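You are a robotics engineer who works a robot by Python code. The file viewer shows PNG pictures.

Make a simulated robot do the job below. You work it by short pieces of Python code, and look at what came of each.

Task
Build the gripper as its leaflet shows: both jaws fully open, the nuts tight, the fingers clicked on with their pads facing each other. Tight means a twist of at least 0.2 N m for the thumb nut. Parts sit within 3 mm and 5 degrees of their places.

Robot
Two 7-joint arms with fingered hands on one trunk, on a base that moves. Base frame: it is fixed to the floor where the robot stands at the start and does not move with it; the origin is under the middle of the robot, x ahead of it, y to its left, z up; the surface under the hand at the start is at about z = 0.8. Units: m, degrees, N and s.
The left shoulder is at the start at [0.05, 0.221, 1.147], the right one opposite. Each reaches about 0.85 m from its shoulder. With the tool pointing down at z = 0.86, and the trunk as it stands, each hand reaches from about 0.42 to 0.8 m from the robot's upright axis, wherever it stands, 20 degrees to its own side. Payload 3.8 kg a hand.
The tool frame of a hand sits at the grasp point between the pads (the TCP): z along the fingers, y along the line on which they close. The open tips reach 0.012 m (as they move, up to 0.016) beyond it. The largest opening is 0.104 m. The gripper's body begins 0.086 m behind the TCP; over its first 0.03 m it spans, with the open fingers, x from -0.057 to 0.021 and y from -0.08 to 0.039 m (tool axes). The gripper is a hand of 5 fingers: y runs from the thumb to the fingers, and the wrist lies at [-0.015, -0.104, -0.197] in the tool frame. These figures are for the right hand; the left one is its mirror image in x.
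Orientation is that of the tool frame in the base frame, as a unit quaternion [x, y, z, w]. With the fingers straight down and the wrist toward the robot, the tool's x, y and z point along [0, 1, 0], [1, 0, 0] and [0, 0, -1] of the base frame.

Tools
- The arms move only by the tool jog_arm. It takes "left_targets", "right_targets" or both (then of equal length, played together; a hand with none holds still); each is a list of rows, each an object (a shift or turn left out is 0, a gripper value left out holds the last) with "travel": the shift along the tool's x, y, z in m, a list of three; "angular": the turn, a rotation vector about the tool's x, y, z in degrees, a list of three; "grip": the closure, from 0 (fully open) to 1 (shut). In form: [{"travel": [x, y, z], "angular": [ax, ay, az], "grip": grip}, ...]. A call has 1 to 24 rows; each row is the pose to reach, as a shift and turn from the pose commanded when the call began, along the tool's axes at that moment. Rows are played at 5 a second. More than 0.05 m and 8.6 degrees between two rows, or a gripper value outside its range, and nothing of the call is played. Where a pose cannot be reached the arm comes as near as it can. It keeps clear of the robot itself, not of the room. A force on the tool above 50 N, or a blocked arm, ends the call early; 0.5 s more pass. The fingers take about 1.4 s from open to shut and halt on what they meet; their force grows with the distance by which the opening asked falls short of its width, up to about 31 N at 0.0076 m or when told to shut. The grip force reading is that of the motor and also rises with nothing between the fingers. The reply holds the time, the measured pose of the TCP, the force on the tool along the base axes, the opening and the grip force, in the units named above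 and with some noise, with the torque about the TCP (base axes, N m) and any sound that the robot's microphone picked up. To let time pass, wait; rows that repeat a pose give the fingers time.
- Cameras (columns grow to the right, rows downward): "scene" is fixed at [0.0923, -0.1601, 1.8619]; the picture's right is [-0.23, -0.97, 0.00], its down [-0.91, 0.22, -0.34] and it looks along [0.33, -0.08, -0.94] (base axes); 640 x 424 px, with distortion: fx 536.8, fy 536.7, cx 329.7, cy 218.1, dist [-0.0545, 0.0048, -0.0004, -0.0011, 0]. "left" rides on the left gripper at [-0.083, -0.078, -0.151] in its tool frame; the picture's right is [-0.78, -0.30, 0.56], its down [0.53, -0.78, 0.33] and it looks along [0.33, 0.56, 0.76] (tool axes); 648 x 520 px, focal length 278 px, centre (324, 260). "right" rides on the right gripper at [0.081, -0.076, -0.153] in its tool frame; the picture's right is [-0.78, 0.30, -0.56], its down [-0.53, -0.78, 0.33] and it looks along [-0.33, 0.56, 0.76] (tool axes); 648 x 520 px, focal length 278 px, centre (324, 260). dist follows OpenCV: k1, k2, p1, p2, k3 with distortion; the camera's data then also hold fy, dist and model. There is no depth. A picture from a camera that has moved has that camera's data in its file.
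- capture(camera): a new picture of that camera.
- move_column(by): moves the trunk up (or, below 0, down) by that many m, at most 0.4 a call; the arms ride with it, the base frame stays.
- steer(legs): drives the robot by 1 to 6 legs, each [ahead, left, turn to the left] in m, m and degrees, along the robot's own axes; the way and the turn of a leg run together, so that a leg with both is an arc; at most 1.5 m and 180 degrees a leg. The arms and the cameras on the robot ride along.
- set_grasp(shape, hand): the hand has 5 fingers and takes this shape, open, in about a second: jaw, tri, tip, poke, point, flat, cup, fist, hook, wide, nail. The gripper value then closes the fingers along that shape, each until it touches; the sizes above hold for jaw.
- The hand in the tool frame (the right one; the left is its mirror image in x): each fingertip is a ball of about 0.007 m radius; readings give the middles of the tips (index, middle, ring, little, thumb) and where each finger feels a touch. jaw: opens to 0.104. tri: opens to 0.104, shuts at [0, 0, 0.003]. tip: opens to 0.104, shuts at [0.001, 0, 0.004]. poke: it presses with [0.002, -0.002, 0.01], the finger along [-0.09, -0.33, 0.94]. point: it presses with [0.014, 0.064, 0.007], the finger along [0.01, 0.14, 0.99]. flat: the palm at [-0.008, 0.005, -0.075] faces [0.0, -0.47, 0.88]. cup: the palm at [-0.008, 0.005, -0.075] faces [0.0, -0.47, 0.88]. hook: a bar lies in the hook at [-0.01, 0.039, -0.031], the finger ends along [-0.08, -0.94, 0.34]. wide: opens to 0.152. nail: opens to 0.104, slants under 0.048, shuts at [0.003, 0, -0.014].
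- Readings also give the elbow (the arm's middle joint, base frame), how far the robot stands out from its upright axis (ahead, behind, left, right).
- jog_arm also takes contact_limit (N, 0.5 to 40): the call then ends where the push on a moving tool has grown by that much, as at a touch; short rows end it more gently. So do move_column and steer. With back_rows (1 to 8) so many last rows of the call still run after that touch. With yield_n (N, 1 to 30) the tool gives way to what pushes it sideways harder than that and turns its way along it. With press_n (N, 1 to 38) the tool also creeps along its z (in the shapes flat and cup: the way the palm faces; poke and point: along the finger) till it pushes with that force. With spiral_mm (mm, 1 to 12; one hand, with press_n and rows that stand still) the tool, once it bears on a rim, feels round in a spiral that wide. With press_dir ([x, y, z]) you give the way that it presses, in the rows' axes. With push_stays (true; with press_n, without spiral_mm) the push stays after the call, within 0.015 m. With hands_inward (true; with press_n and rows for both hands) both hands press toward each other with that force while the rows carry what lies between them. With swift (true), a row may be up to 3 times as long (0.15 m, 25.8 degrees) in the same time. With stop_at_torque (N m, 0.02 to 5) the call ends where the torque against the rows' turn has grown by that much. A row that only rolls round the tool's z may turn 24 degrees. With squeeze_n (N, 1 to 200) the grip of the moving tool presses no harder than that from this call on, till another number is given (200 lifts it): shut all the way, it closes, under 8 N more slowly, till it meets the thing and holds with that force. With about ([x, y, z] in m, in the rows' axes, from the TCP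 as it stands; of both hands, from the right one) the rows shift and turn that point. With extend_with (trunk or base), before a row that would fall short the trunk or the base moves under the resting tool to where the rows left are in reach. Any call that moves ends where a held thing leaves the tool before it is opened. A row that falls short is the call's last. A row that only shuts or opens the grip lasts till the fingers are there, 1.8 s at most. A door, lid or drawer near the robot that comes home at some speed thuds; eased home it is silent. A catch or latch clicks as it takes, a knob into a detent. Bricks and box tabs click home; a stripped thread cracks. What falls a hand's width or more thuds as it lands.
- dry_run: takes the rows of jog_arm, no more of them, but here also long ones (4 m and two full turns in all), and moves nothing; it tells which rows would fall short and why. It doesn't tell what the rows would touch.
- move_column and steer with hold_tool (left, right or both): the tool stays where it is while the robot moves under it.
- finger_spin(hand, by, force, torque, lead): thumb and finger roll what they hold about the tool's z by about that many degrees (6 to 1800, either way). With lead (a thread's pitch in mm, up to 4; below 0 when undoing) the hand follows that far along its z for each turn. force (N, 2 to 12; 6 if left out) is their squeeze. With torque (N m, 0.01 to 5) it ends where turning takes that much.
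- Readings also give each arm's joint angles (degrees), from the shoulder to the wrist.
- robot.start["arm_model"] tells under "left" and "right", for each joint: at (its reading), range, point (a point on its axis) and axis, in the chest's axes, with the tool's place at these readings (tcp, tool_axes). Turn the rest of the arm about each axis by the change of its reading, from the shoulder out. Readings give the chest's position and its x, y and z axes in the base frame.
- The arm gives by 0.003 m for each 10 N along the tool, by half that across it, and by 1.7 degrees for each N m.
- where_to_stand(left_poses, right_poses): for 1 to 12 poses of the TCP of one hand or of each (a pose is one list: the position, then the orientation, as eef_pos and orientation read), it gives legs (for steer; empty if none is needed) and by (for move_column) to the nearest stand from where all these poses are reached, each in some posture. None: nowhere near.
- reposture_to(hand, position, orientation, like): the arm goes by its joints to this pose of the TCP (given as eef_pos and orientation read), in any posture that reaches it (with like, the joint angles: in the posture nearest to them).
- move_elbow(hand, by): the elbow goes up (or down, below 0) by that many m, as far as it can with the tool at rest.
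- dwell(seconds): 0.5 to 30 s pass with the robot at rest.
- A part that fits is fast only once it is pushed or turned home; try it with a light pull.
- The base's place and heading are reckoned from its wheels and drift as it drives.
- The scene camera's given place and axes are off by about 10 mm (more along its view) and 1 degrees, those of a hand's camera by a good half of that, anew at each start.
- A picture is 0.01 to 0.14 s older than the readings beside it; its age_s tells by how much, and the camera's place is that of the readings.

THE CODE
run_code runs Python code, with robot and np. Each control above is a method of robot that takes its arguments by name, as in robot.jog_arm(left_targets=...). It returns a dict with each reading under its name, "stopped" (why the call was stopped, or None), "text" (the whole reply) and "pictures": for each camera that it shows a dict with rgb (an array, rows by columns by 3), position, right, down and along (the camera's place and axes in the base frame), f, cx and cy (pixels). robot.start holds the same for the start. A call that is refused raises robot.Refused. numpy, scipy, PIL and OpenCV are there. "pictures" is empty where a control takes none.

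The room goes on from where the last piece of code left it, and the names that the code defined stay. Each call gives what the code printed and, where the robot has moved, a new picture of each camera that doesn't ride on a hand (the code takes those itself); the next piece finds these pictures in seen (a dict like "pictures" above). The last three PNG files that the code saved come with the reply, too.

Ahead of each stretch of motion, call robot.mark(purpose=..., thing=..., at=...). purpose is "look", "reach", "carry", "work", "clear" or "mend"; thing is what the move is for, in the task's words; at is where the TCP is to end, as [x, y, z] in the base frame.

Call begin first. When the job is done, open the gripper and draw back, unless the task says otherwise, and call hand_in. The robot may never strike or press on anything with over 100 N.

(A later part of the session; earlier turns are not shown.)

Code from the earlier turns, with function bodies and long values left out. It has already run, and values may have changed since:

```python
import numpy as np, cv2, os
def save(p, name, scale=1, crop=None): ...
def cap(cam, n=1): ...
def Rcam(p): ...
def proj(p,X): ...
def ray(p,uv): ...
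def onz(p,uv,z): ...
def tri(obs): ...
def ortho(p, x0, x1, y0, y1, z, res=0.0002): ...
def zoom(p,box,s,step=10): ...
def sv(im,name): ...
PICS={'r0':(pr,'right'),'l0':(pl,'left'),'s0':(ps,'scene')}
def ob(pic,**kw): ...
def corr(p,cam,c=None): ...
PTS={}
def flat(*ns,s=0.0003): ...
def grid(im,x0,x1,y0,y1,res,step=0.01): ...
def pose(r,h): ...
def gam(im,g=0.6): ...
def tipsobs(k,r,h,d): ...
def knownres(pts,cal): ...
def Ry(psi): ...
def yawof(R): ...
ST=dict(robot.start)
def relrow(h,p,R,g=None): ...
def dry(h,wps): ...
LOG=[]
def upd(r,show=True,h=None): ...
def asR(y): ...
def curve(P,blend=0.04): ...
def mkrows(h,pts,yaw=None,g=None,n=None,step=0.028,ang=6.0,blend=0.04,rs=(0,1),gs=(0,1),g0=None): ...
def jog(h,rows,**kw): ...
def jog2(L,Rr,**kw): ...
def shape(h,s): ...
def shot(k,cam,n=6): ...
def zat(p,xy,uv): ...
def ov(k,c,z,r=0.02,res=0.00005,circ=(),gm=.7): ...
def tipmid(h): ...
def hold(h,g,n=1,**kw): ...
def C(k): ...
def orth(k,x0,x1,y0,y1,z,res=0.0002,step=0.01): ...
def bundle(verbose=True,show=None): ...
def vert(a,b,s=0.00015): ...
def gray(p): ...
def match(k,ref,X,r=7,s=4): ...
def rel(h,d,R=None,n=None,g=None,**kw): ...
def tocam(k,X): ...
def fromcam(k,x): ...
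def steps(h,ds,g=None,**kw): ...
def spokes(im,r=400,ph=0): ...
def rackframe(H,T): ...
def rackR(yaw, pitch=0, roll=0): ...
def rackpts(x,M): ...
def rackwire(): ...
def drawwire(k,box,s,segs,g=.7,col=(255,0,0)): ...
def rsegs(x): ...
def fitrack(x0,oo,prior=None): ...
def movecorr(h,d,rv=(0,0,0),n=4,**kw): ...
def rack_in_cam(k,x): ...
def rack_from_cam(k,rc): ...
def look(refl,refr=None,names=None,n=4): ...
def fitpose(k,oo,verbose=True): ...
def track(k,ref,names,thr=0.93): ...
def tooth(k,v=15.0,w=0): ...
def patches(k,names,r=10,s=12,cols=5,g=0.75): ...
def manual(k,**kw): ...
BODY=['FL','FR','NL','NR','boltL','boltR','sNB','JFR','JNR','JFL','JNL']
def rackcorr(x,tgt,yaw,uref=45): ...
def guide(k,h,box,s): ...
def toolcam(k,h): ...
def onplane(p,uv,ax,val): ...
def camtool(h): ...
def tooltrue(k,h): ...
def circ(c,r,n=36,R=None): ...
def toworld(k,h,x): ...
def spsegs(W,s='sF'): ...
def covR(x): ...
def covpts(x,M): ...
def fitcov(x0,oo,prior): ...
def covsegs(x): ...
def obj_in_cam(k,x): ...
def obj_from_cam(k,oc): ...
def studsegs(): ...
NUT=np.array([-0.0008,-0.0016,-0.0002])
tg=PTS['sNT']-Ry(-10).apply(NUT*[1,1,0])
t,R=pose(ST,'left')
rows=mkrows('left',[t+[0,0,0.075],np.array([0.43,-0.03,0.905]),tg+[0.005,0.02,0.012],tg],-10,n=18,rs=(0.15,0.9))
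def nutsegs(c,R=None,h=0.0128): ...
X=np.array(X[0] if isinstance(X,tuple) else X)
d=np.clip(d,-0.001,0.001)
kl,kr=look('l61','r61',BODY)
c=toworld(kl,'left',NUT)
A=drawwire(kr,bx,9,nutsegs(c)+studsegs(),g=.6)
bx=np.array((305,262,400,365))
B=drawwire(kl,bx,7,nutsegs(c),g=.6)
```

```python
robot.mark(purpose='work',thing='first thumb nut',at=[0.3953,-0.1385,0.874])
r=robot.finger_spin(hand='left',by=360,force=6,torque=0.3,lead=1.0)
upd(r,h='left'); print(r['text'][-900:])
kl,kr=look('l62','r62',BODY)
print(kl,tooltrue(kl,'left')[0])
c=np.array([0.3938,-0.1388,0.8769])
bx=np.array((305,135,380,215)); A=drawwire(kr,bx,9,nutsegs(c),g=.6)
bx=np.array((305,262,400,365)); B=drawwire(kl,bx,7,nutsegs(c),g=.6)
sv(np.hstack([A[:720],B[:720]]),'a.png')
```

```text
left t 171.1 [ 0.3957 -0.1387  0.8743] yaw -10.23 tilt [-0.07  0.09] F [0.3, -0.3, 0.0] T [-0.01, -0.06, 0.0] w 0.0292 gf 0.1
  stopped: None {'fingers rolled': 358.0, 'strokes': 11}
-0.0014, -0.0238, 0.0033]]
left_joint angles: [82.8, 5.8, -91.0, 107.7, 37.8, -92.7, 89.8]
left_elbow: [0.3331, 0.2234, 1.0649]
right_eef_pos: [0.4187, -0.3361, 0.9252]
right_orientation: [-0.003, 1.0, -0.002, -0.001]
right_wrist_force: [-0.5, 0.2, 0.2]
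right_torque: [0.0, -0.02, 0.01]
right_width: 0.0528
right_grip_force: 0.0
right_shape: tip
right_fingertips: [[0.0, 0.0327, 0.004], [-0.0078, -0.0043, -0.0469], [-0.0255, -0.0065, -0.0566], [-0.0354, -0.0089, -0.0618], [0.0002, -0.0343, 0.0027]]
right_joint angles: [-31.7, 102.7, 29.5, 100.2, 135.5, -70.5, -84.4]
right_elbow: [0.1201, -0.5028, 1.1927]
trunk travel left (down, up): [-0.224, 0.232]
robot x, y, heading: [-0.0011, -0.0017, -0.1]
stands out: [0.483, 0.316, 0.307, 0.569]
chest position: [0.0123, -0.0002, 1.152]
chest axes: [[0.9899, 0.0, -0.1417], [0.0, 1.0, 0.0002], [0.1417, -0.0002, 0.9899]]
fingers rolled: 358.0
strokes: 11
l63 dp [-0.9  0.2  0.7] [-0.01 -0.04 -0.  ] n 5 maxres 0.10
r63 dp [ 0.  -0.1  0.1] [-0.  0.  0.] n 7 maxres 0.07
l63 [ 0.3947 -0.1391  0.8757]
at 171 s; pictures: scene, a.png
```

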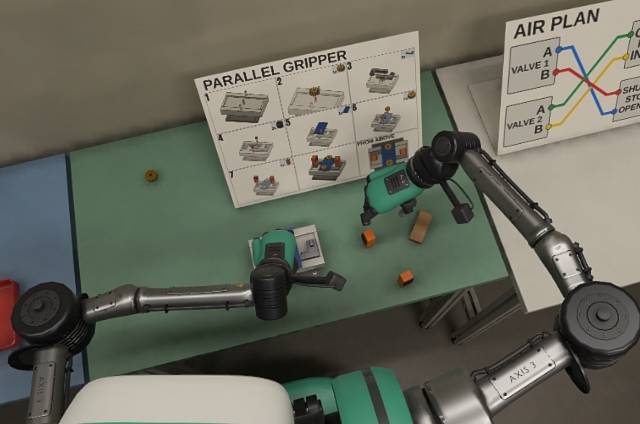

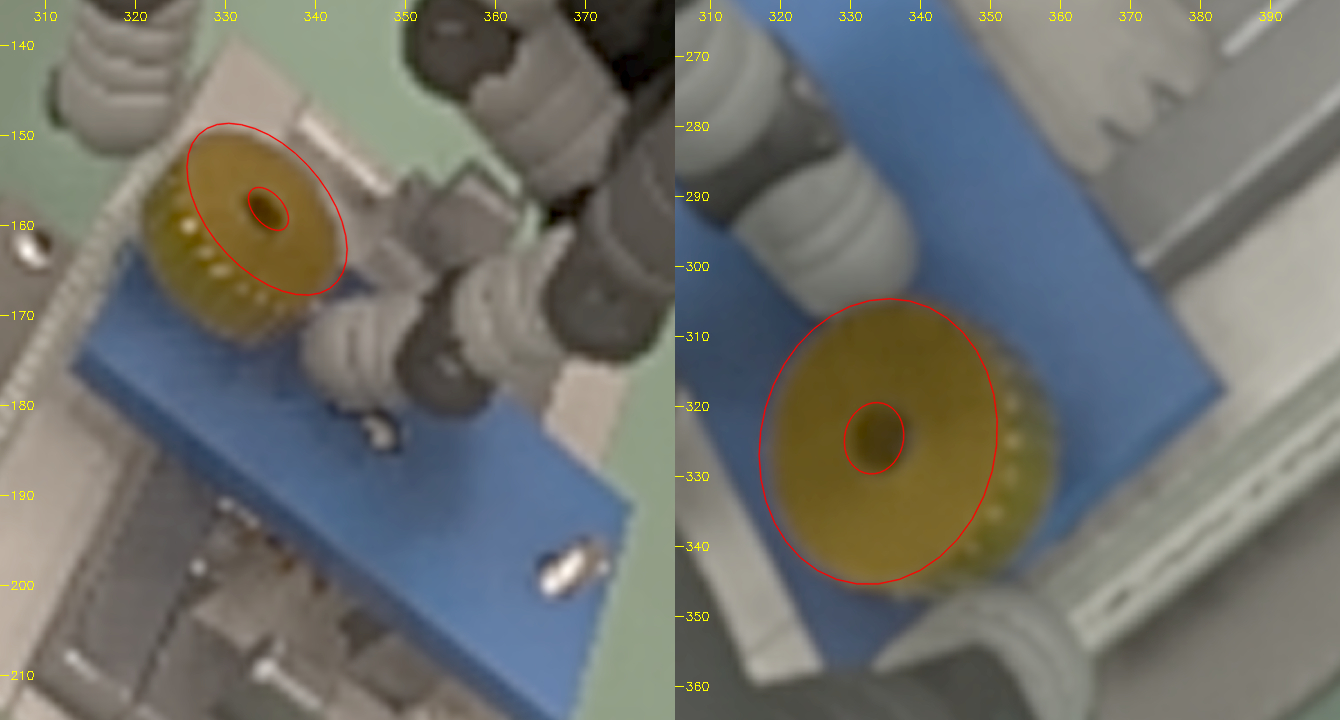

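```python
def holeuv(k,uv,r=3.5):
    g=PICS[k][0]['rgb'].astype(float).sum(2); uv=np.array(uv,float)
    for it in range(4):
        U,V=np.meshgrid(np.arange(648),np.arange(520)); d=np.hypot(U-uv[0],V-uv[1])
        bg=np.median(g[(d>r)&(d<r+1.2)]); w=np.clip(bg-g,0,None)*(d<=r); w=np.clip(w-0.25*w.max(),0,None)
        uv=np.array([(w*U).sum(),(w*V).sum()])/w.sum()
    return uv
def nutz(k,xy,z0,r=3.5):
    uv=holeuv(k,proj(C(k),np.r_[xy,z0])[0],r)
    zs=np.arange(z0-0.005,z0+0.005,0.00005); e=[np.linalg.norm(proj(C(k),np.r_[xy,z])[0]-uv) for z in zs]
    return round(zs[int(np.argmin(e))],5),round(min(e),2),uv.round(2)
for k in('r62','r63'): print(k,nutz(k,PTS['sNT'][:2],0.8765))
r=robot.finger_spin(hand='left',by=950,force=6,torque=0.3,lead=1.0)
upd(r,h='left'); print(r['text'][-400:])
kl,kr=look('l63','r63',BODY)
print(kl,tooltrue(kl,'left')[0]); print(nutz(kr,PTS['sNT'][:2],0.874))
c=np.array([0.3937,-0.139,0.8738])
bx=np.array((305,135,380,215)); A=drawwire(kr,bx,9,nutsegs(c),g=.6)
bx=np.array((305,262,400,365)); B=drawwire(kl,bx,7,nutsegs(c),g=.6)
sv(np.hstack([A[:720],B[:720]]),'a.png')
```

```text
r62 (np.float64(0.87745), np.float64(0.03), array([334.96, 157.8 ]))
r63 (np.float64(0.876), np.float64(0.03), array([334.23, 158.68]))
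left t 232.6 [ 0.3945 -0.138   0.8739] yaw -10.14 tilt [0.01 0.16] F [0.0, -0.5, -0.8] T [0.0, 0.02, -0.04] w 0.0308 gf 0.1
  stopped: None {'left_mean force': [1.32, 0.33, -0.12], 'right_mean force': [0.05, -0.05, -0.14], 'fingers rolled': 945.0, 'strokes': 30}

right_joint angles: [-31.7, 102.7, 29.5, 100.2, 135.5, -70.5, -84.4]
right_elbow: [0.1201, -0.5028, 1.1927]
trunk travel left (down, up): [-0.224, 0.232]
robot x, y, heading: [-0.0011, -0.0017, -0.1]
stands out: [0.483, 0.316, 0.307, 0.569]
chest position: [0.0123, -0.0001, 1.152]
chest axes: [[0.9899, 0.0, -0.1417], [0.0, 1.0, 0.0001], [0.1417, -0.0001, 0.9899]]
fingers rolled: 945.0
strokes: 30
l64 dp [-0.9  0.5  0.2] [ 0.01 -0.03 -0.06] n 6 maxres 0.79
r64 dp [ 0.1  0.1 -0.2] [ 0.03  0.01 -0.  ] n 8 maxres 0.25
l64 [ 0.3949 -0.1392  0.8739]
(np.float64(0.87465), np.float64(0.02), array([333.49, 159.48]))
at 233 s; pictures: scene, a.png
```

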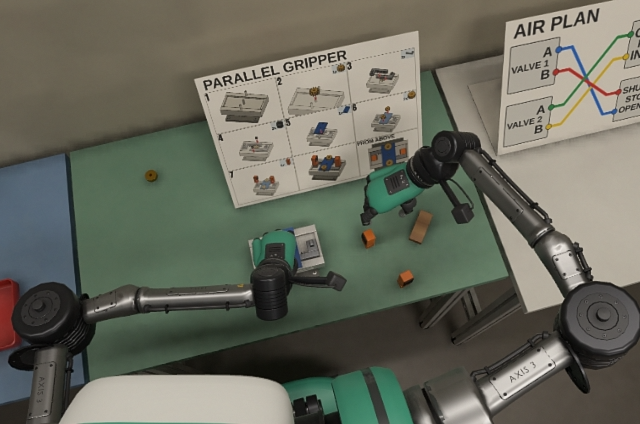

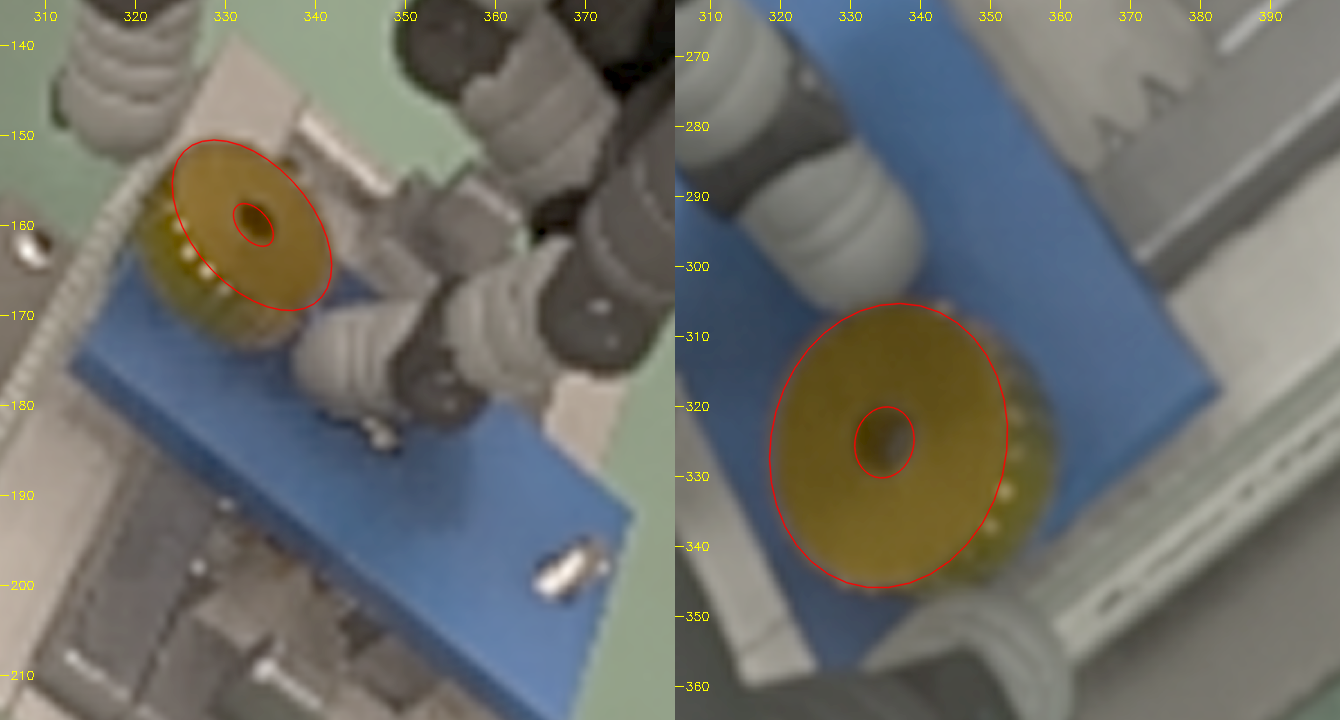

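```python
bx=np.array((305,140,385,222))
ims=[gam(zoom(PICS[k][0],bx,8),.6) for k in('r59','r63','r64')]
sv(np.hstack(ims[1:]),'a.png')
d=(PICS['r64'][0]['rgb'].astype(int)-PICS['r63'][0]['rgb'].astype(int))*3+128
d2=(PICS['r63'][0]['rgb'].astype(int)-PICS['r59'][0]['rgb'].astype(int))*3+128
sv(np.hstack([zoom({'rgb':np.clip(x,0,255).astype(np.uint8)},bx,8) for x in(d2,d)]),'b.png')
print(r['text'])
```

```text
time_s: 232.6
left_eef_pos: [0.3945, -0.138, 0.8739]
left_orientation: [0.767, 0.642, 0.001, -0.001]
left_wrist_force: [0.0, -0.5, -0.8]
left_mean force: [1.32, 0.33, -0.12]
left_torque: [0.0, 0.02, -0.04]
left_width: 0.0308
left_grip_force: 0.1
left_shape: tip
left_fingertips: [[-0.0018, 0.0209, 0.0045], [0.0086, -0.003, -0.051], [0.025, -0.0057, -0.0577], [0.0372, -0.0075, -0.0651], [0.0004, -0.0231, 0.0031]]
left_joint angles: [82.7, 5.8, -91.1, 107.7, 37.5, -92.7, 90.0]
left_elbow: [0.3343, 0.221, 1.0701]
right_eef_pos: [0.4187, -0.3361, 0.9252]
right_orientation: [-0.003, 1.0, -0.002, -0.001]
right_wrist_force: [0.4, -1.1, -0.5]
right_mean force: [0.05, -0.05, -0.14]
right_torque: [0.03, -0.04, -0.01]
right_width: 0.0528
right_grip_force: 0.0
right_shape: tip
right_fingertips: [[0.0, 0.0327, 0.004], [-0.0078, -0.0043, -0.0469], [-0.0255, -0.0065, -0.0566], [-0.0354, -0.0089, -0.0618], [0.0002, -0.0343, 0.0027]]
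right_joint angles: [-31.7, 102.7, 29.5, 100.2, 135.5, -70.5, -84.4]
right_elbow: [0.1201, -0.5028, 1.1927]
trunk travel left (down, up): [-0.224, 0.232]
robot x, y, heading: [-0.0011, -0.0017, -0.1]
stands out: [0.483, 0.316, 0.307, 0.569]
chest position: [0.0123, -0.0001, 1.152]
chest axes: [[0.9899, 0.0, -0.1417], [0.0, 1.0, 0.0001], [0.1417, -0.0001, 0.9899]]
fingers rolled: 945.0
strokes: 30
at 233 s; pictures: a.png, b.png
```

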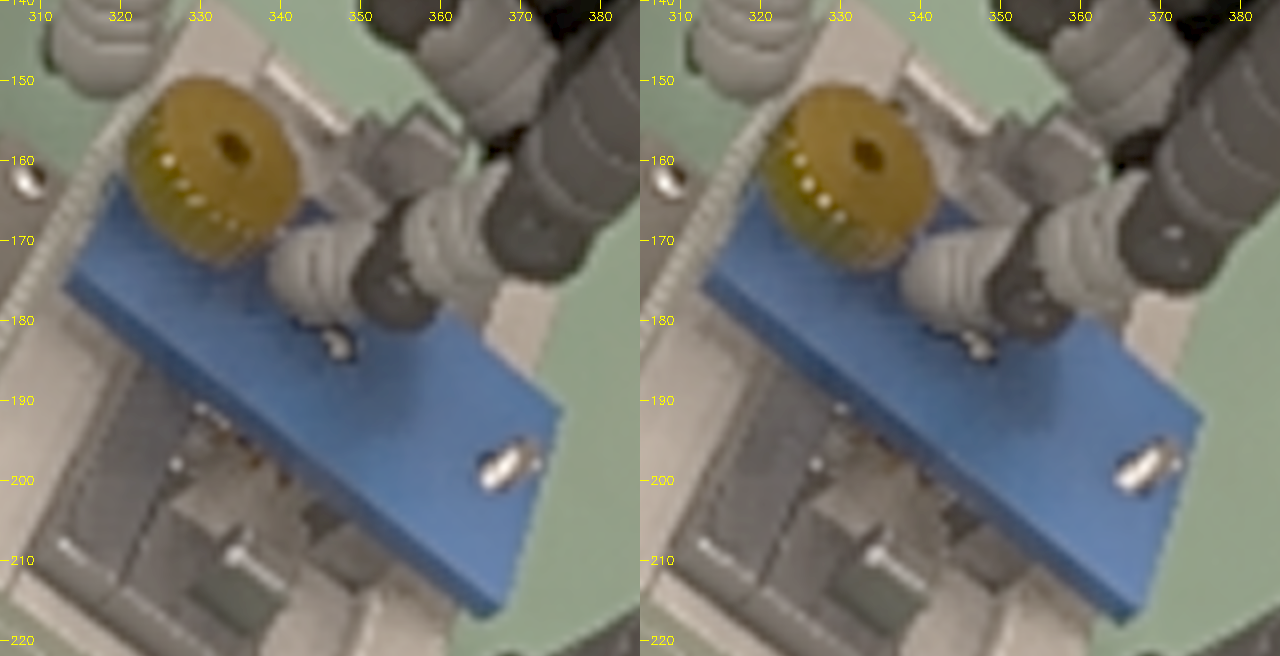

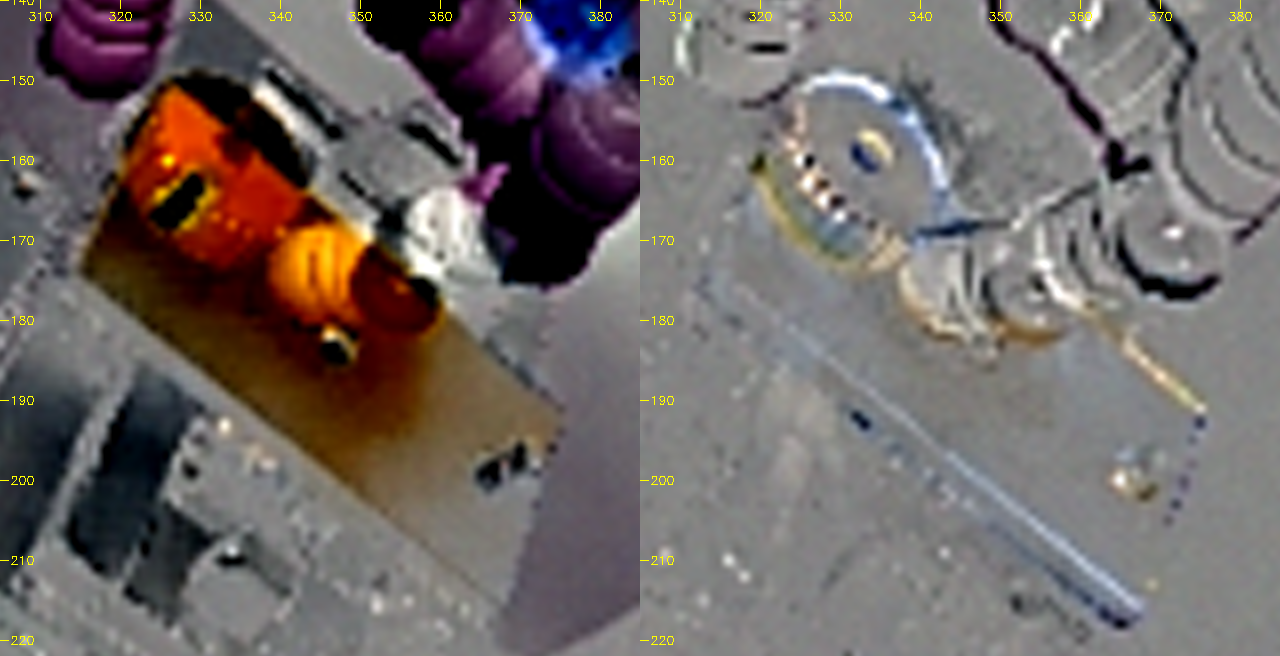

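```python
hold('left',1.0,squeeze_n=18)
print(ST['left_touch'],ST['left_fingertips'][0],ST['left_fingertips'][4])
rows=[{'angular':[0,0,2.0*(i+1)]} for i in range(24)]
r=jog('left',rows,stop_at_torque=0.3,about=[-0.0003,-0.0013,0])
print(ST['left_touch'],ST['left_fingertips'][0],ST['left_fingertips'][4])
kl,kr=look('l64','r64',BODY)
print(nutz(kr,PTS['sNT'][:2],0.874))
bx=np.array((305,135,380,215)); A=drawwire(kr,bx,9,[],g=.6)
bx=np.array((305,262,400,365)); B=drawwire(kl,bx,7,[],g=.6)
sv(np.hstack([A[:720],B[:720]]),'a.png')
```

```text
left t 233.6 [ 0.3946 -0.1378  0.8736] yaw -10.14 tilt [0.01 0.16] F [-0.4, 1.8, 1.2] T [0.01, -0.03, 0.02] w 0.018 gf 17.7
  stopped: None {'left_mean force': [-0.05, 0.09, 0.36], 'left_touch': [[-0.0005, 0.0116, 0.0035], None, None, None, [0.0001, -0.0134, 0.0026]], 'right_mean force': [0.11, -0.04, 0.21], "left joints allow a turn about the tool's z of": [190.0, -90.0]}
[[-0.0005, 0.0116, 0.0035], None, None, None, [0.0001, -0.0134, 0.0026]] [-0.0006, 0.0162, 0.004] [-0.0004, -0.0178, 0.0028]
left t 238.8 [ 0.3886 -0.1436  0.8746] yaw -58.42 tilt [-0.3 -0.2] F [-11.2, -6.8, -0.3] T [-0.05, 0.02, 0.13] w 0.0148 gf 17.9
  stopped: None {'left_touch': [[-0.0001, 0.0089, 0.003], None, None, None, [0.0018, -0.0125, 0.0029]], "left joints allow a turn about the tool's z of": [140.0, -140.0]}
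[[-0.0001, 0.0089, 0.003], None, None, None, [0.0018, -0.0125, 0.0029]] [-0.0015, 0.01, 0.003] [-0.0011, -0.0155, 0.003]
l65 dp [-0.  -0.1 -0. ] [ 0.01 -0.   -0.  ] n 1 maxres 0.01
r65 dp [ 0.1  0.3 -0.6] [-0.03  0.01 -0.01] n 5 maxres 0.48
(np.float64(0.8727), np.float64(0.07), array([333.09, 160.96]))
at 239 s; pictures: scene, a.png
```

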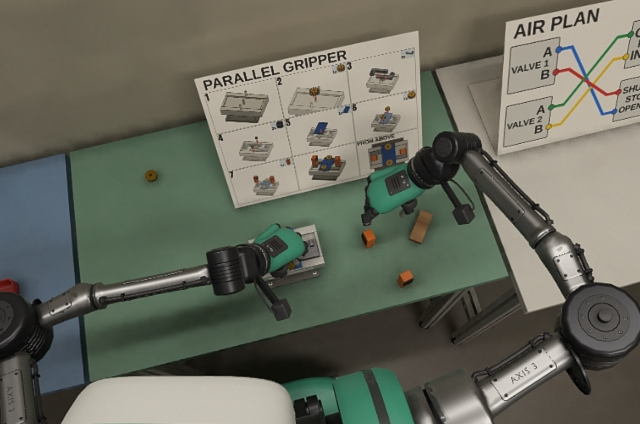

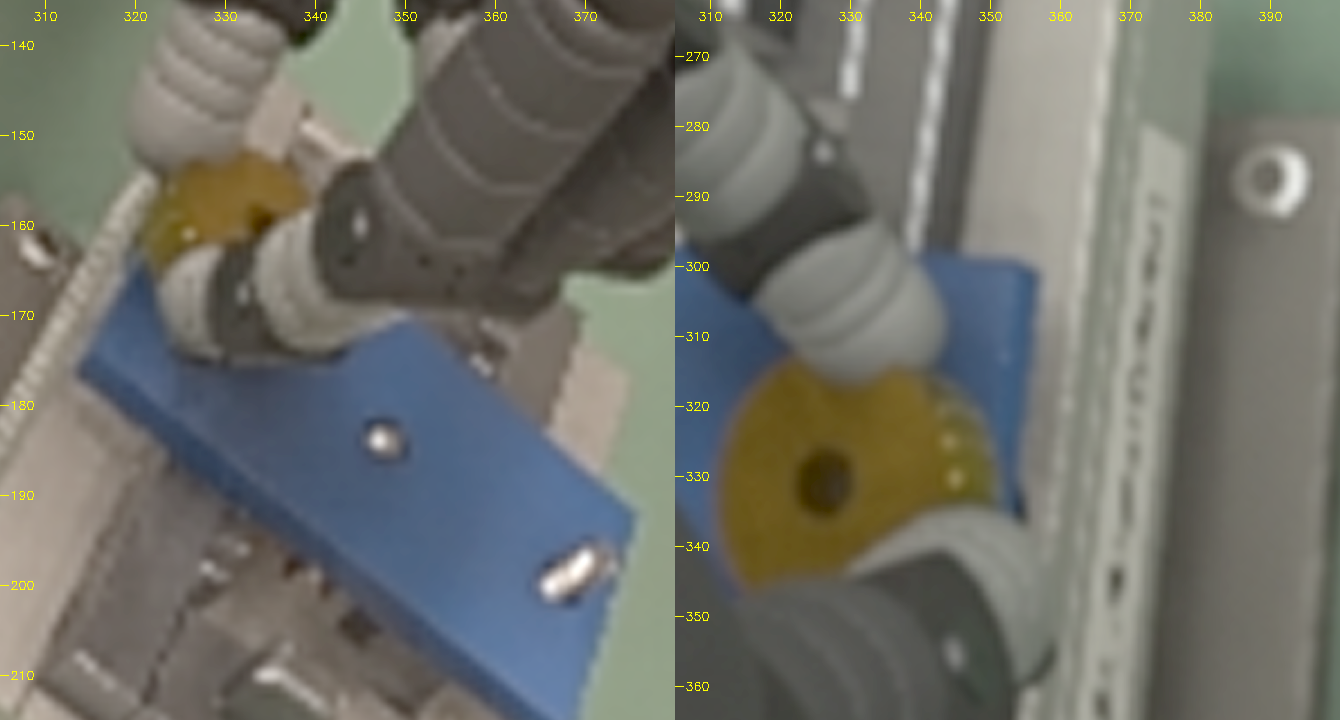

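```python
print(LOG[-1]['text']); print(LOG[-2]['text'])
save(PICS['l65'][0],'a.png',1.6); save(PICS['r65'][0],'b.png',1.6)
```

```text
time_s: 238.8
left_eef_pos: [0.3886, -0.1436, 0.8746]
left_orientation: [0.962, 0.272, -0.003, 0.001]
left_wrist_force: [-11.2, -6.8, -0.3]
left_torque: [-0.05, 0.02, 0.13]
left_width: 0.0148
left_grip_force: 17.9
left_shape: tip
left_fingertips: [[-0.0015, 0.01, 0.003], [0.0084, -0.0029, -0.0585], [0.0254, -0.005, -0.0657], [0.037, -0.0062, -0.0703], [-0.0011, -0.0155, 0.003]]
left_touch: [[-0.0001, 0.0089, 0.003], -, -, -, [0.0018, -0.0125, 0.0029]]
left_joint angles: [85.7, 18.1, -91.4, 109.8, 54.5, -58.8, 40.3]
left_elbow: [0.3308, 0.2823, 1.0829]
right_eef_pos: [0.4199, -0.3361, 0.9267]
right_orientation: [-0.003, 1.0, -0.001, -0.001]
right_wrist_force: [0.0, -0.5, 0.9]
right_torque: [0.02, -0.02, 0.01]
right_width: 0.0528
right_grip_force: 0.0
right_shape: tip
right_fingertips: [[0.0, 0.0327, 0.004], [-0.0078, -0.0043, -0.0469], [-0.0255, -0.0065, -0.0566], [-0.0354, -0.0089, -0.0618], [0.0002, -0.0343, 0.0027]]
right_joint angles: [-31.5, 102.7, 29.5, 100.3, 135.4, -70.6, -84.3]
right_elbow: [0.1214, -0.5022, 1.1903]
left joints allow a turn about the tool's z of: [140.0, -140.0]
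trunk travel left (down, up): [-0.224, 0.232]
robot x, y, heading: [-0.0012, -0.0018, -0.1]
stands out: [0.482, 0.316, 0.332, 0.57]
chest position: [0.0089, -0.0024, 1.1505]
chest axes: [[0.99, 0.0, -0.141], [0.0002, 1.0, 0.0011], [0.141, -0.0012, 0.99]]
time_s: 233.6
left_eef_pos: [0.3946, -0.1378, 0.8736]
left_orientation: [0.767, 0.642, 0.001, -0.001]
left_wrist_force: [-0.4, 1.8, 1.2]
left_mean force: [-0.05, 0.09, 0.36]
left_torque: [0.01, -0.03, 0.02]
left_width: 0.018
left_grip_force: 17.7
left_shape: tip
left_fingertips: [[-0.0006, 0.0162, 0.004], [0.0093, -0.0026, -0.0489], [0.0252, -0.0076, -0.0584], [0.0362, -0.0085, -0.0648], [-0.0004, -0.0178, 0.0028]]
left_touch: [[-0.0005, 0.0116, 0.0035], -, -, -, [0.0001, -0.0134, 0.0026]]
left_joint angles: [82.7, 5.8, -91.1, 107.7, 37.5, -92.7, 90.0]
left_elbow: [0.329, 0.22, 1.0678]
right_eef_pos: [0.4188, -0.3361, 0.9251]
right_orientation: [-0.003, 1.0, -0.002, -0.002]
right_wrist_force: [-0.7, 0.9, 0.0]
right_mean force: [0.11, -0.04, 0.21]
right_torque: [-0.01, -0.02, 0.0]
right_width: 0.0528
right_grip_force: 0.1
right_shape: tip
right_fingertips: [[0.0, 0.0327, 0.004], [-0.0078, -0.0043, -0.0469], [-0.0255, -0.0065, -0.0566], [-0.0354, -0.0089, -0.0618], [0.0002, -0.0343, 0.0027]]
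right_joint angles: [-31.7, 102.7, 29.5, 100.2, 135.5, -70.5, -84.4]
right_elbow: [0.1201, -0.5028, 1.1927]
left joints allow a turn about the tool's z of: [190.0, -90.0]
trunk travel left (down, up): [-0.224, 0.232]
robot x, y, heading: [-0.0011, -0.0017, -0.1]
stands out: [0.483, 0.316, 0.307, 0.569]
chest position: [0.0124, -0.0001, 1.152]
chest axes: [[0.9899, 0.0, -0.1418], [0.0, 1.0, 0.0001], [0.1418, -0.0001, 0.9899]]
at 239 s; pictures: a.png, b.png
```

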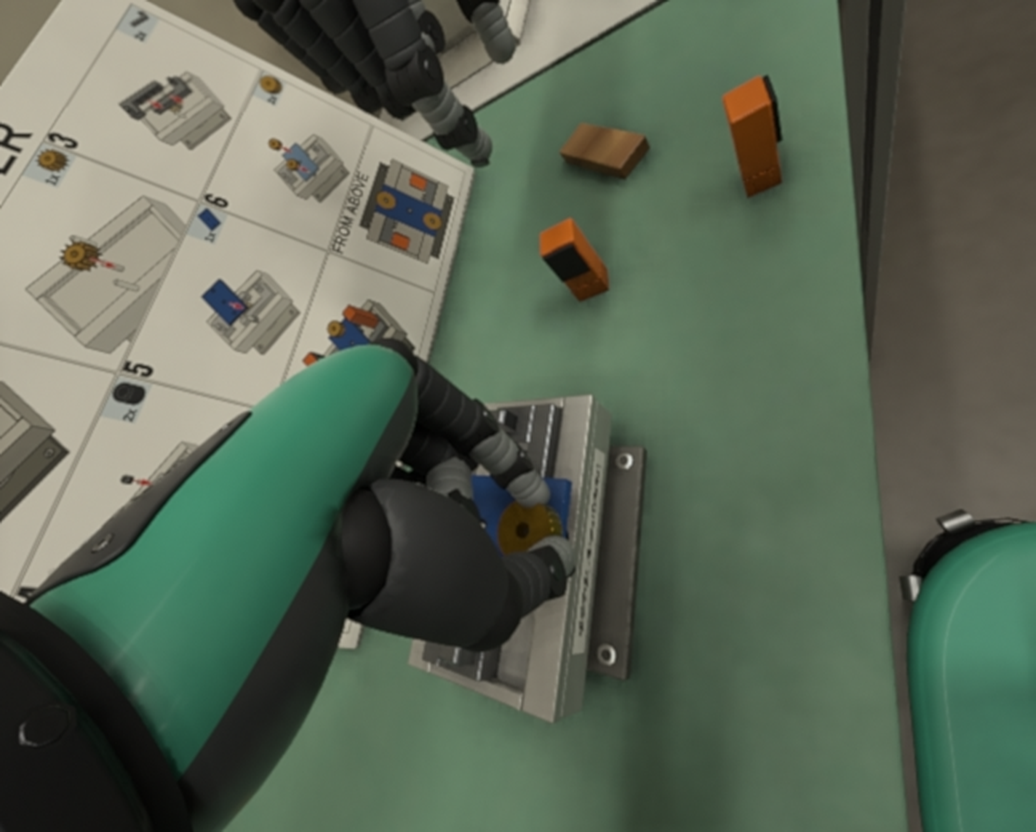

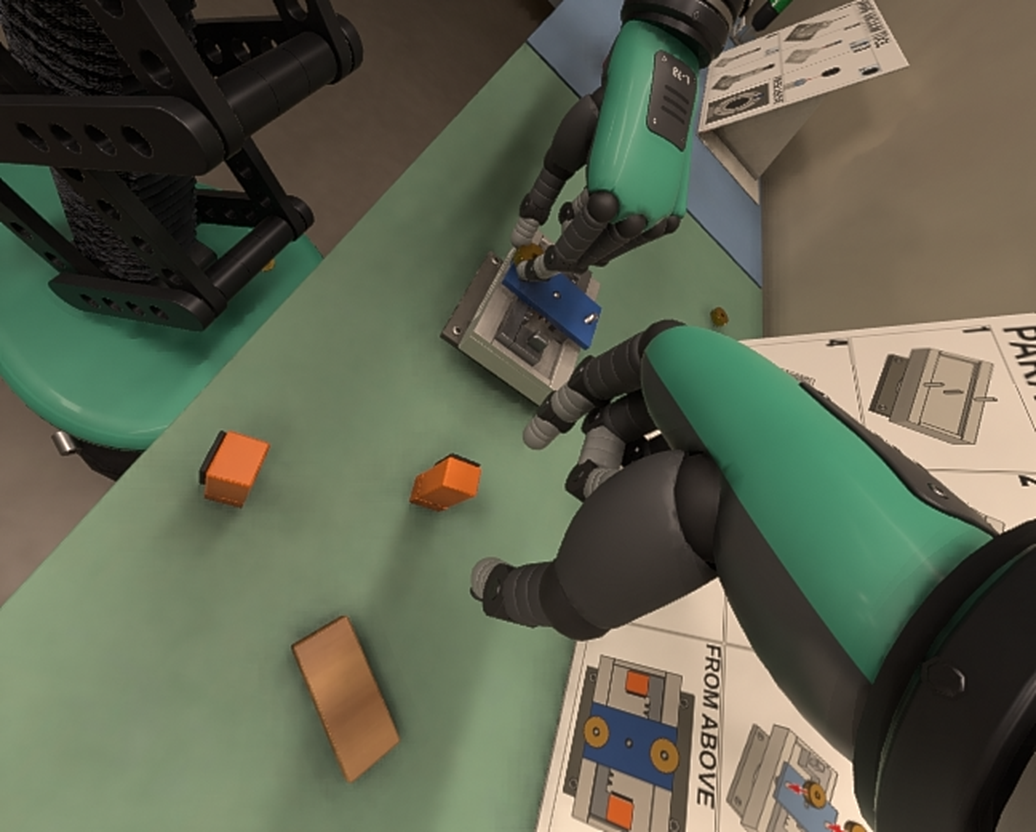

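```python
hold('left',0.68,n=3)
kl,kr=look('l64','r63',BODY)
print(tooltrue(kl,'left')[0],nutz(kr,PTS['sNT'][:2],0.874),nutz(kl,PTS['sNT'][:2],0.874,r=6))
for k in('l62','l63','l64'): print(k,nutz(k,PTS['sNT'][:2],0.875,r=6))
bx=np.array((305,135,380,215)); A=drawwire(kr,bx,9,[],g=.6)
bx=np.array((305,262,400,365)); B=drawwire(kl,bx,7,nutsegs([0.3937,-0.139,0.8738]),g=.6)
sv(np.hstack([A[:720],B[:720]]),'a.png')
```

```text
left t 241.3 [ 0.3895 -0.1429  0.8742] yaw -58.42 tilt [-0.3 -0.2] F [-0.2, 0.0, 0.3] T [0.01, -0.05, -0.01] w 0.0334 gf 0.0
  stopped: None {'left_mean force': [-6.87, 0.98, -0.58], 'right_mean force': [0.07, -0.11, 0.04], "left joints allow a turn about the tool's z of": [140.0, -130.0]}
l66 dp [ 0.3  0.2 -0. ] [-0.01  0.01  0.  ] n 1 maxres 0.02
r66 dp [-0.4  0.3 -0. ] [-0.03 -0.03  0.01] n 5 maxres 0.10
[ 0.3902 -0.1434  0.8742] (np.float64(0.87455), np.float64(0.08), array([333.52, 159.72])) (np.float64(0.8746), np.float64(0.09), array([328.07, 329.74]))
l62 (np.float64(0.8774), np.float64(0.22), array([335.71, 324.65]))
l63 (np.float64(0.87625), np.float64(0.2), array([334.26, 324.41]))
l64 (np.float64(0.8751), np.float64(0.53), array([333.9 , 324.27]))
at 241 s; pictures: scene, a.png
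```

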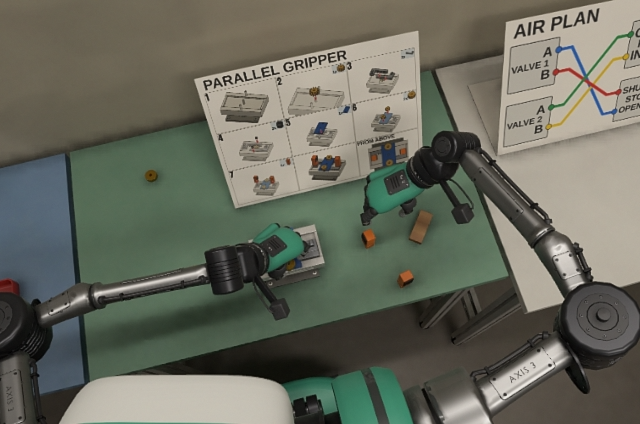

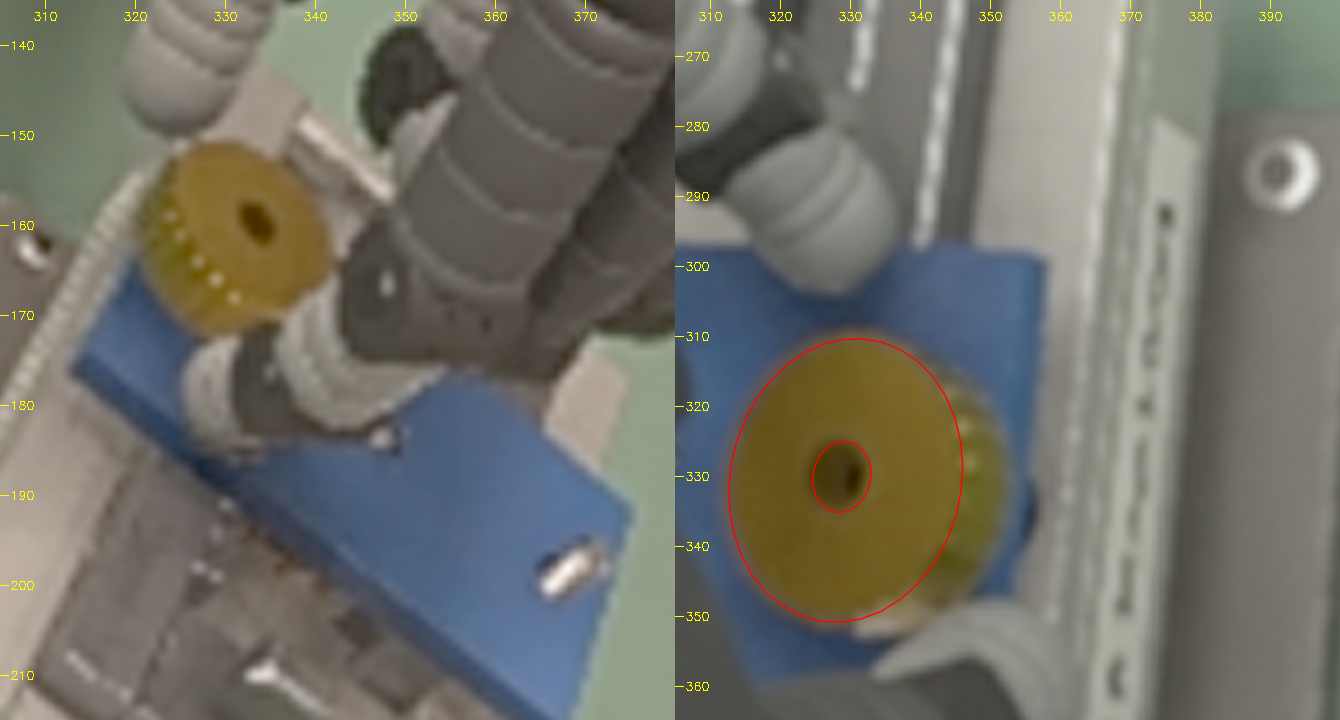

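```python
print(ST['chest position'])
robot.mark(purpose='mend',thing='first thumb nut',at=[0.3945,-0.1393,0.8747])
d=np.array([0.0046,0.0036,0.0005])
steps('left',[d*0.5,d])
kl,kr=look('l66','r66',BODY)
ql=camtool('left')
uv=holeuv(kl,proj(ql,np.array([-0.0005,-0.0012,0]))[0],6); print(uv,onplane(ql,uv,2,0.0001))
print(ST['left_fingertips'])
```

```text
[0.0123, -0.0, 1.1512]
left t 242.1 [ 0.3997 -0.1373  0.8744] yaw -58.31 tilt [0.22 0.06] F [0.1, 1.3, 0.8] T [0.02, -0.03, 0.01] w 0.0334 gf 0.0
  stopped: None {"left joints allow a turn about the tool's z of": [140.0, -140.0]}
l67 dp [-0.7  0.3  0.4] [-0.02 -0.03 -0.03] n 5 maxres 0.20
r67 dp [-0.4  0.3  0.1] [-0.01 -0.03 -0.01] n 6 maxres 0.07
[341.3373 320.9528] [-0.0053 -0.001   0.0001]
[[-0.0007, 0.0237, 0.004], [0.0075, -0.0036, -0.0477], [0.0241, -0.0072, -0.0561], [0.0367, -0.0074, -0.0626], [0.0001, -0.0261, 0.0028]]
at 242 s; pictures: scene
```

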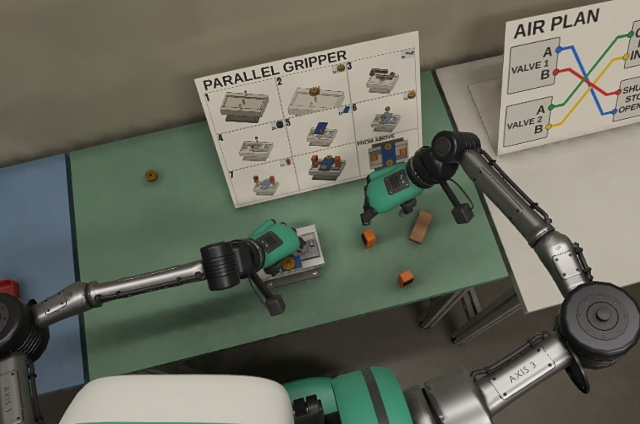

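```python
jog('left',[{'travel':[-0.0024,0.0001,0]},{'travel':[-0.0048,0.0002,0]}])
kl,kr=look('l67','r67',BODY)
uv=holeuv(kl,proj(ql,np.array([-0.0005,-0.0012,0]))[0],6); print(uv,onplane(ql,uv,2,0.0001)); print(tooltrue(kl,'left')[0])
bx=np.array((305,135,380,215)); A=drawwire(kr,bx,9,[],g=.6)
bx=np.array((305,262,400,365)); B=drawwire(kl,bx,7,nutsegs([0.3937,-0.139,0.8746]),g=.6)
sv(np.hstack([A[:720],B[:720]]),'a.png')
```

```text
left t 242.7 [ 0.3949 -0.1375  0.8739] yaw -58.31 tilt [0.3 0.2] F [0.5, 0.1, -0.1] T [-0.02, -0.01, 0.01] w 0.0334 gf 0.2
  stopped: None {"left joints allow a turn about the tool's z of": [150.0, -140.0]}
l68 dp [ 0.2 -0.  -0.7] [-0.05 -0.05 -0.02] n 6 maxres 1.29
r68 dp [-0.4  0.2  0. ] [-0.02 -0.03 -0.01] n 7 maxres 0.04
[336.0432 322.6432] [-0.0014 -0.0002  0.0001]
[ 0.3954 -0.1386  0.8753]
at 243 s; pictures: scene, a.png
```

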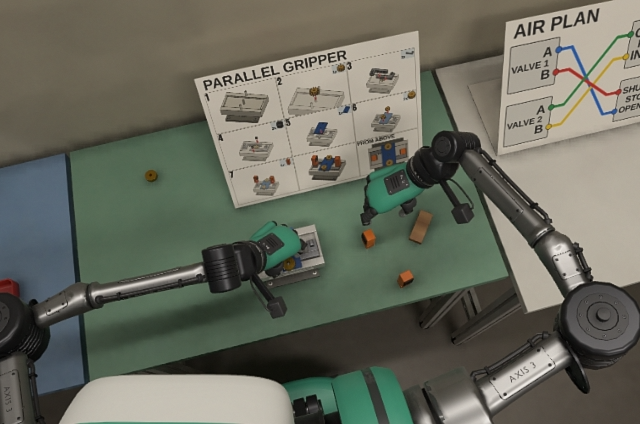

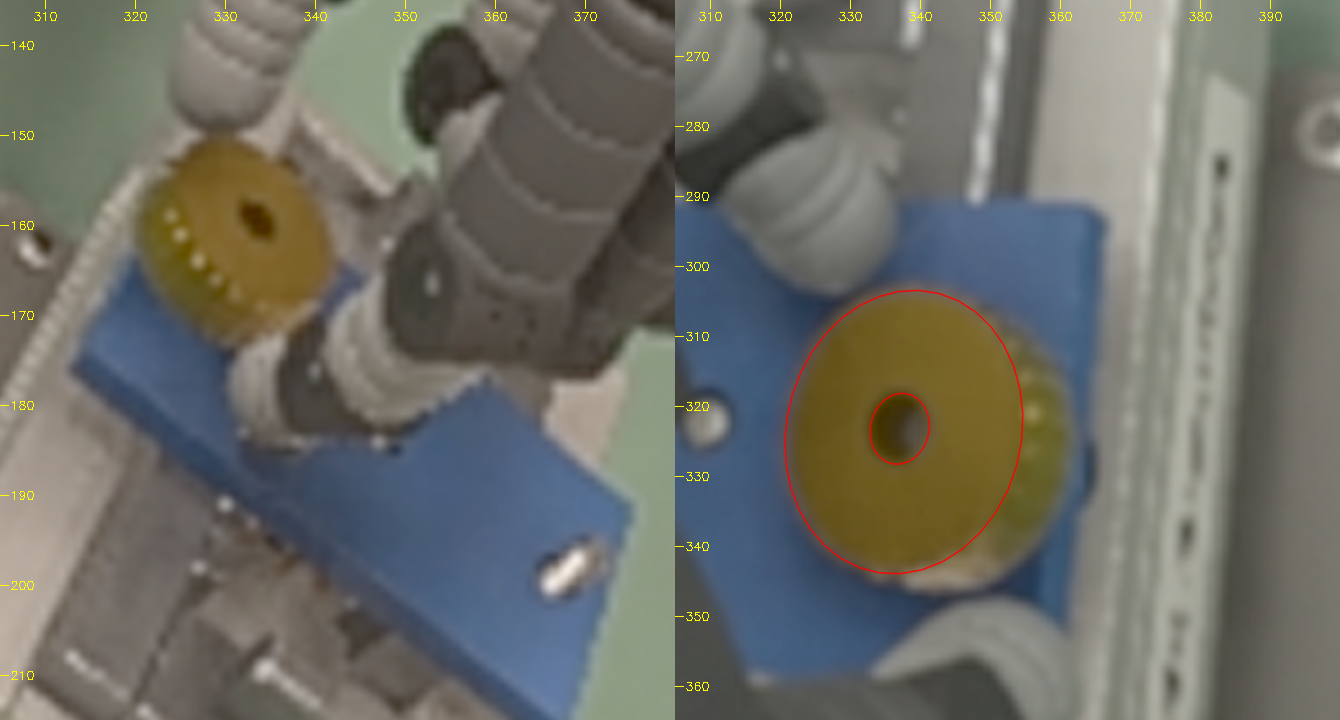

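```python
robot.mark(purpose='work',thing='first thumb nut',at=[0.3948,-0.139,0.874])
jog('left',[{'travel':[-0.0010,0.0008,0.0002]}])
r=robot.finger_spin(hand='left',by=540,force=9,torque=0.3,lead=0.4)
upd(r,h='left'); print(r['text'][-300:])
kl,kr=look('l68','r68',BODY)
print(kl,tooltrue(kl,'left')[0]); print(nutz(kr,PTS['sNT'][:2],0.874))
c=np.array([0.3937,-0.139,0.8746])
bx=np.array((305,135,380,215)); A=drawwire(kr,bx,9,nutsegs(c),g=.6)
bx=np.array((305,262,400,365)); B=drawwire(kl,bx,7,nutsegs(c),g=.6)
sv(np.hstack([A[:720],B[:720]]),'a.png')
```

```text
left t 243.2 [ 0.3949 -0.1396  0.8741] yaw -58.31 tilt [0.3 0.2] F [0.0, -0.1, 0.6] T [-0.02, 0.02, -0.01] w 0.0334 gf 0.2
  stopped: None {"left joints allow a turn about the tool's z of": [140.0, -140.0]}
left t 287.6 [ 0.3946 -0.1392  0.8761] yaw -58.06 tilt [0.08 0.14] F [-1.0, 0.3, -0.2] T [0.0, 0.0, 0.05] w 0.0286 gf 0.1
  stopped: None {'left_mean force': [0.7, 0.31, 0.17], 'right_mean force': [-0.01, -0.21, 0.3], 'fingers rolled': 539.0, 'strokes': 21}
31, 1.189]
trunk travel left (down, up): [-0.224, 0.232]
robot x, y, heading: [-0.0011, -0.0017, -0.1]
stands out: [0.483, 0.316, 0.334, 0.569]
chest position: [0.0126, -0.0, 1.1512]
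chest axes: [[0.9898, 0.0, -0.1423], [0.0, 1.0, 0.0001], [0.1423, -0.0001, 0.9898]]
fingers rolled: 539.0
strokes: 21
l69 dp [-0.2  0.6 -0.7] [-0.03 -0.    0.06] n 6 maxres 0.18
r69 dp [-0.3  0.3  0.1] [-0.02 -0.05 -0.03] n 8 maxres 0.57
l69 [ 0.3948 -0.1408  0.8778]
(np.float64(0.87455), np.float64(0.14), array([333.34, 159.48]))
at 288 s; pictures: scene, a.png
```

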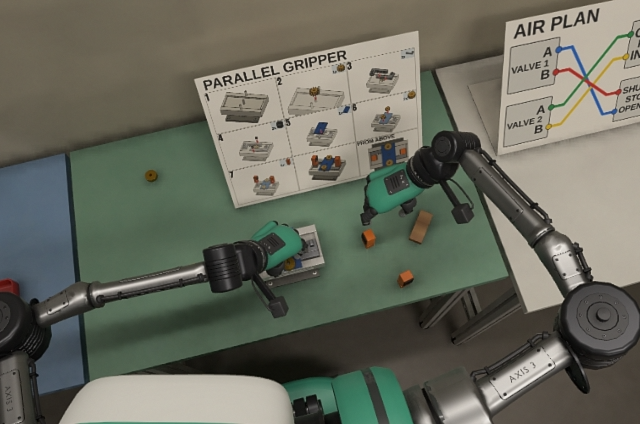

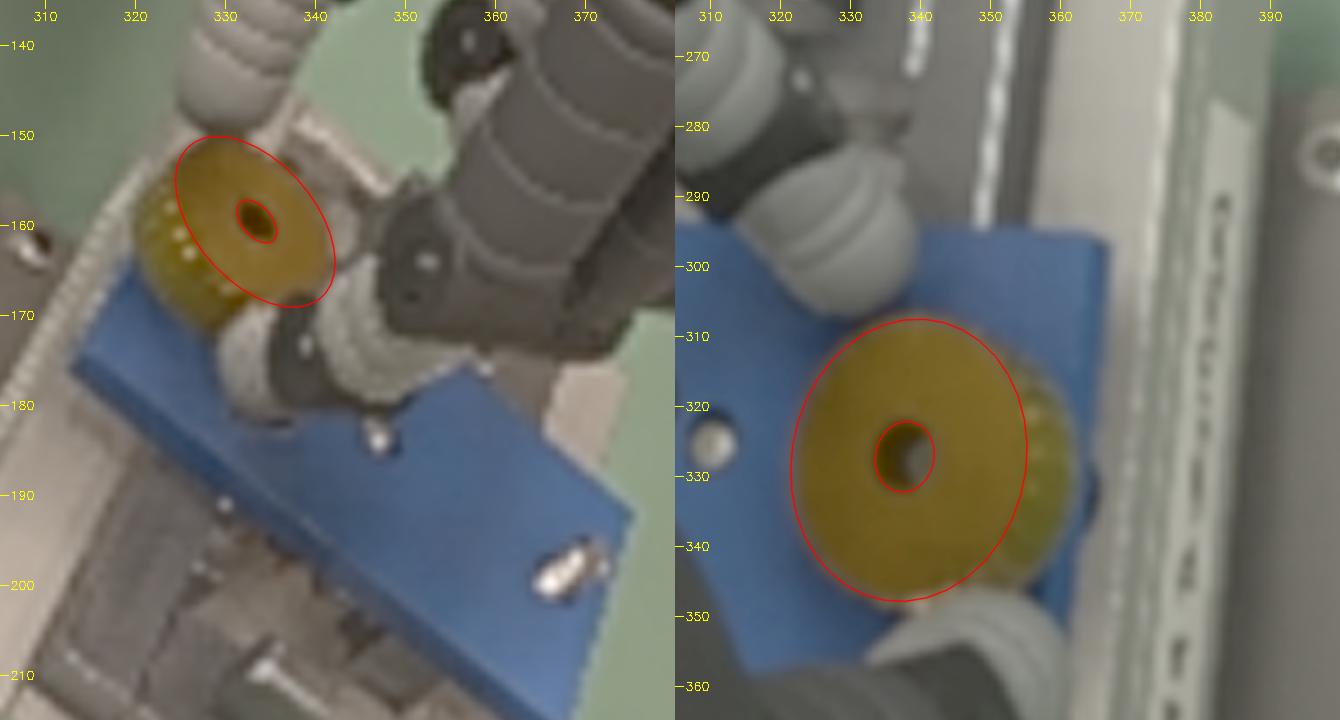

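```python
rr=robot.capture(camera='left'); print(rr.keys()); print(rr['text'][:600])
t,R=tooltrue('l69','left'); print(R.inv().apply(np.array([0.3937,-0.139,0.8746])-t))
print(ST['left_fingertips'])
for L in LOG[-9:]:
    print(L['time_s'],L['left_eef_pos'],L['left_torque'],L['left_fingertips'][0],L['left_fingertips'][4],L.get('left_touch'))
```

```text
dict_keys(['stopped', 'text', 'taken', 'pictures'])
taken
[ 0.     -0.0021  0.0032]
[[-0.001, 0.0208, 0.0036], [0.0087, -0.0029, -0.0514], [0.0241, -0.0056, -0.0588], [0.0359, -0.0069, -0.0653], [0.0015, -0.0233, 0.0031]]
171.1 [0.3957, -0.1387, 0.8743] [-0.01, -0.06, 0.0] [-0.0011, 0.0195, 0.0042] [-0.0014, -0.0238, 0.0033] None
232.6 [0.3945, -0.138, 0.8739] [0.0, 0.02, -0.04] [-0.0018, 0.0209, 0.0045] [0.0004, -0.0231, 0.0031] None
233.6 [0.3946, -0.1378, 0.8736] [0.01, -0.03, 0.02] [-0.0006, 0.0162, 0.004] [-0.0004, -0.0178, 0.0028] [[-0.0005, 0.0116, 0.0035], None, None, None, [0.0001, -0.0134, 0.0026]]
238.8 [0.3886, -0.1436, 0.8746] [-0.05, 0.02, 0.13] [-0.0015, 0.01, 0.003] [-0.0011, -0.0155, 0.003] [[-0.0001, 0.0089, 0.003], None, None, None, [0.0018, -0.0125, 0.0029]]
241.3 [0.3895, -0.1429, 0.8742] [0.01, -0.05, -0.01] [-0.0007, 0.0237, 0.004] [0.0001, -0.0261, 0.0028] None
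242.1 [0.3997, -0.1373, 0.8744] [0.02, -0.03, 0.01] [-0.0007, 0.0237, 0.004] [0.0001, -0.0261, 0.0028] None
242.7 [0.3949, -0.1375, 0.8739] [-0.02, -0.01, 0.01] [-0.0007, 0.0237, 0.004] [0.0001, -0.0261, 0.0028] None
243.2 [0.3949, -0.1396, 0.8741] [-0.02, 0.02, -0.01] [-0.0007, 0.0237, 0.004] [0.0001, -0.0261, 0.0028] None
287.6 [0.3946, -0.1392, 0.8761] [0.0, 0.0, 0.05] [-0.001, 0.0208, 0.0036] [0.0015, -0.0233, 0.0031] None
at 288 s; pictures: none, as the robot has not moved
```

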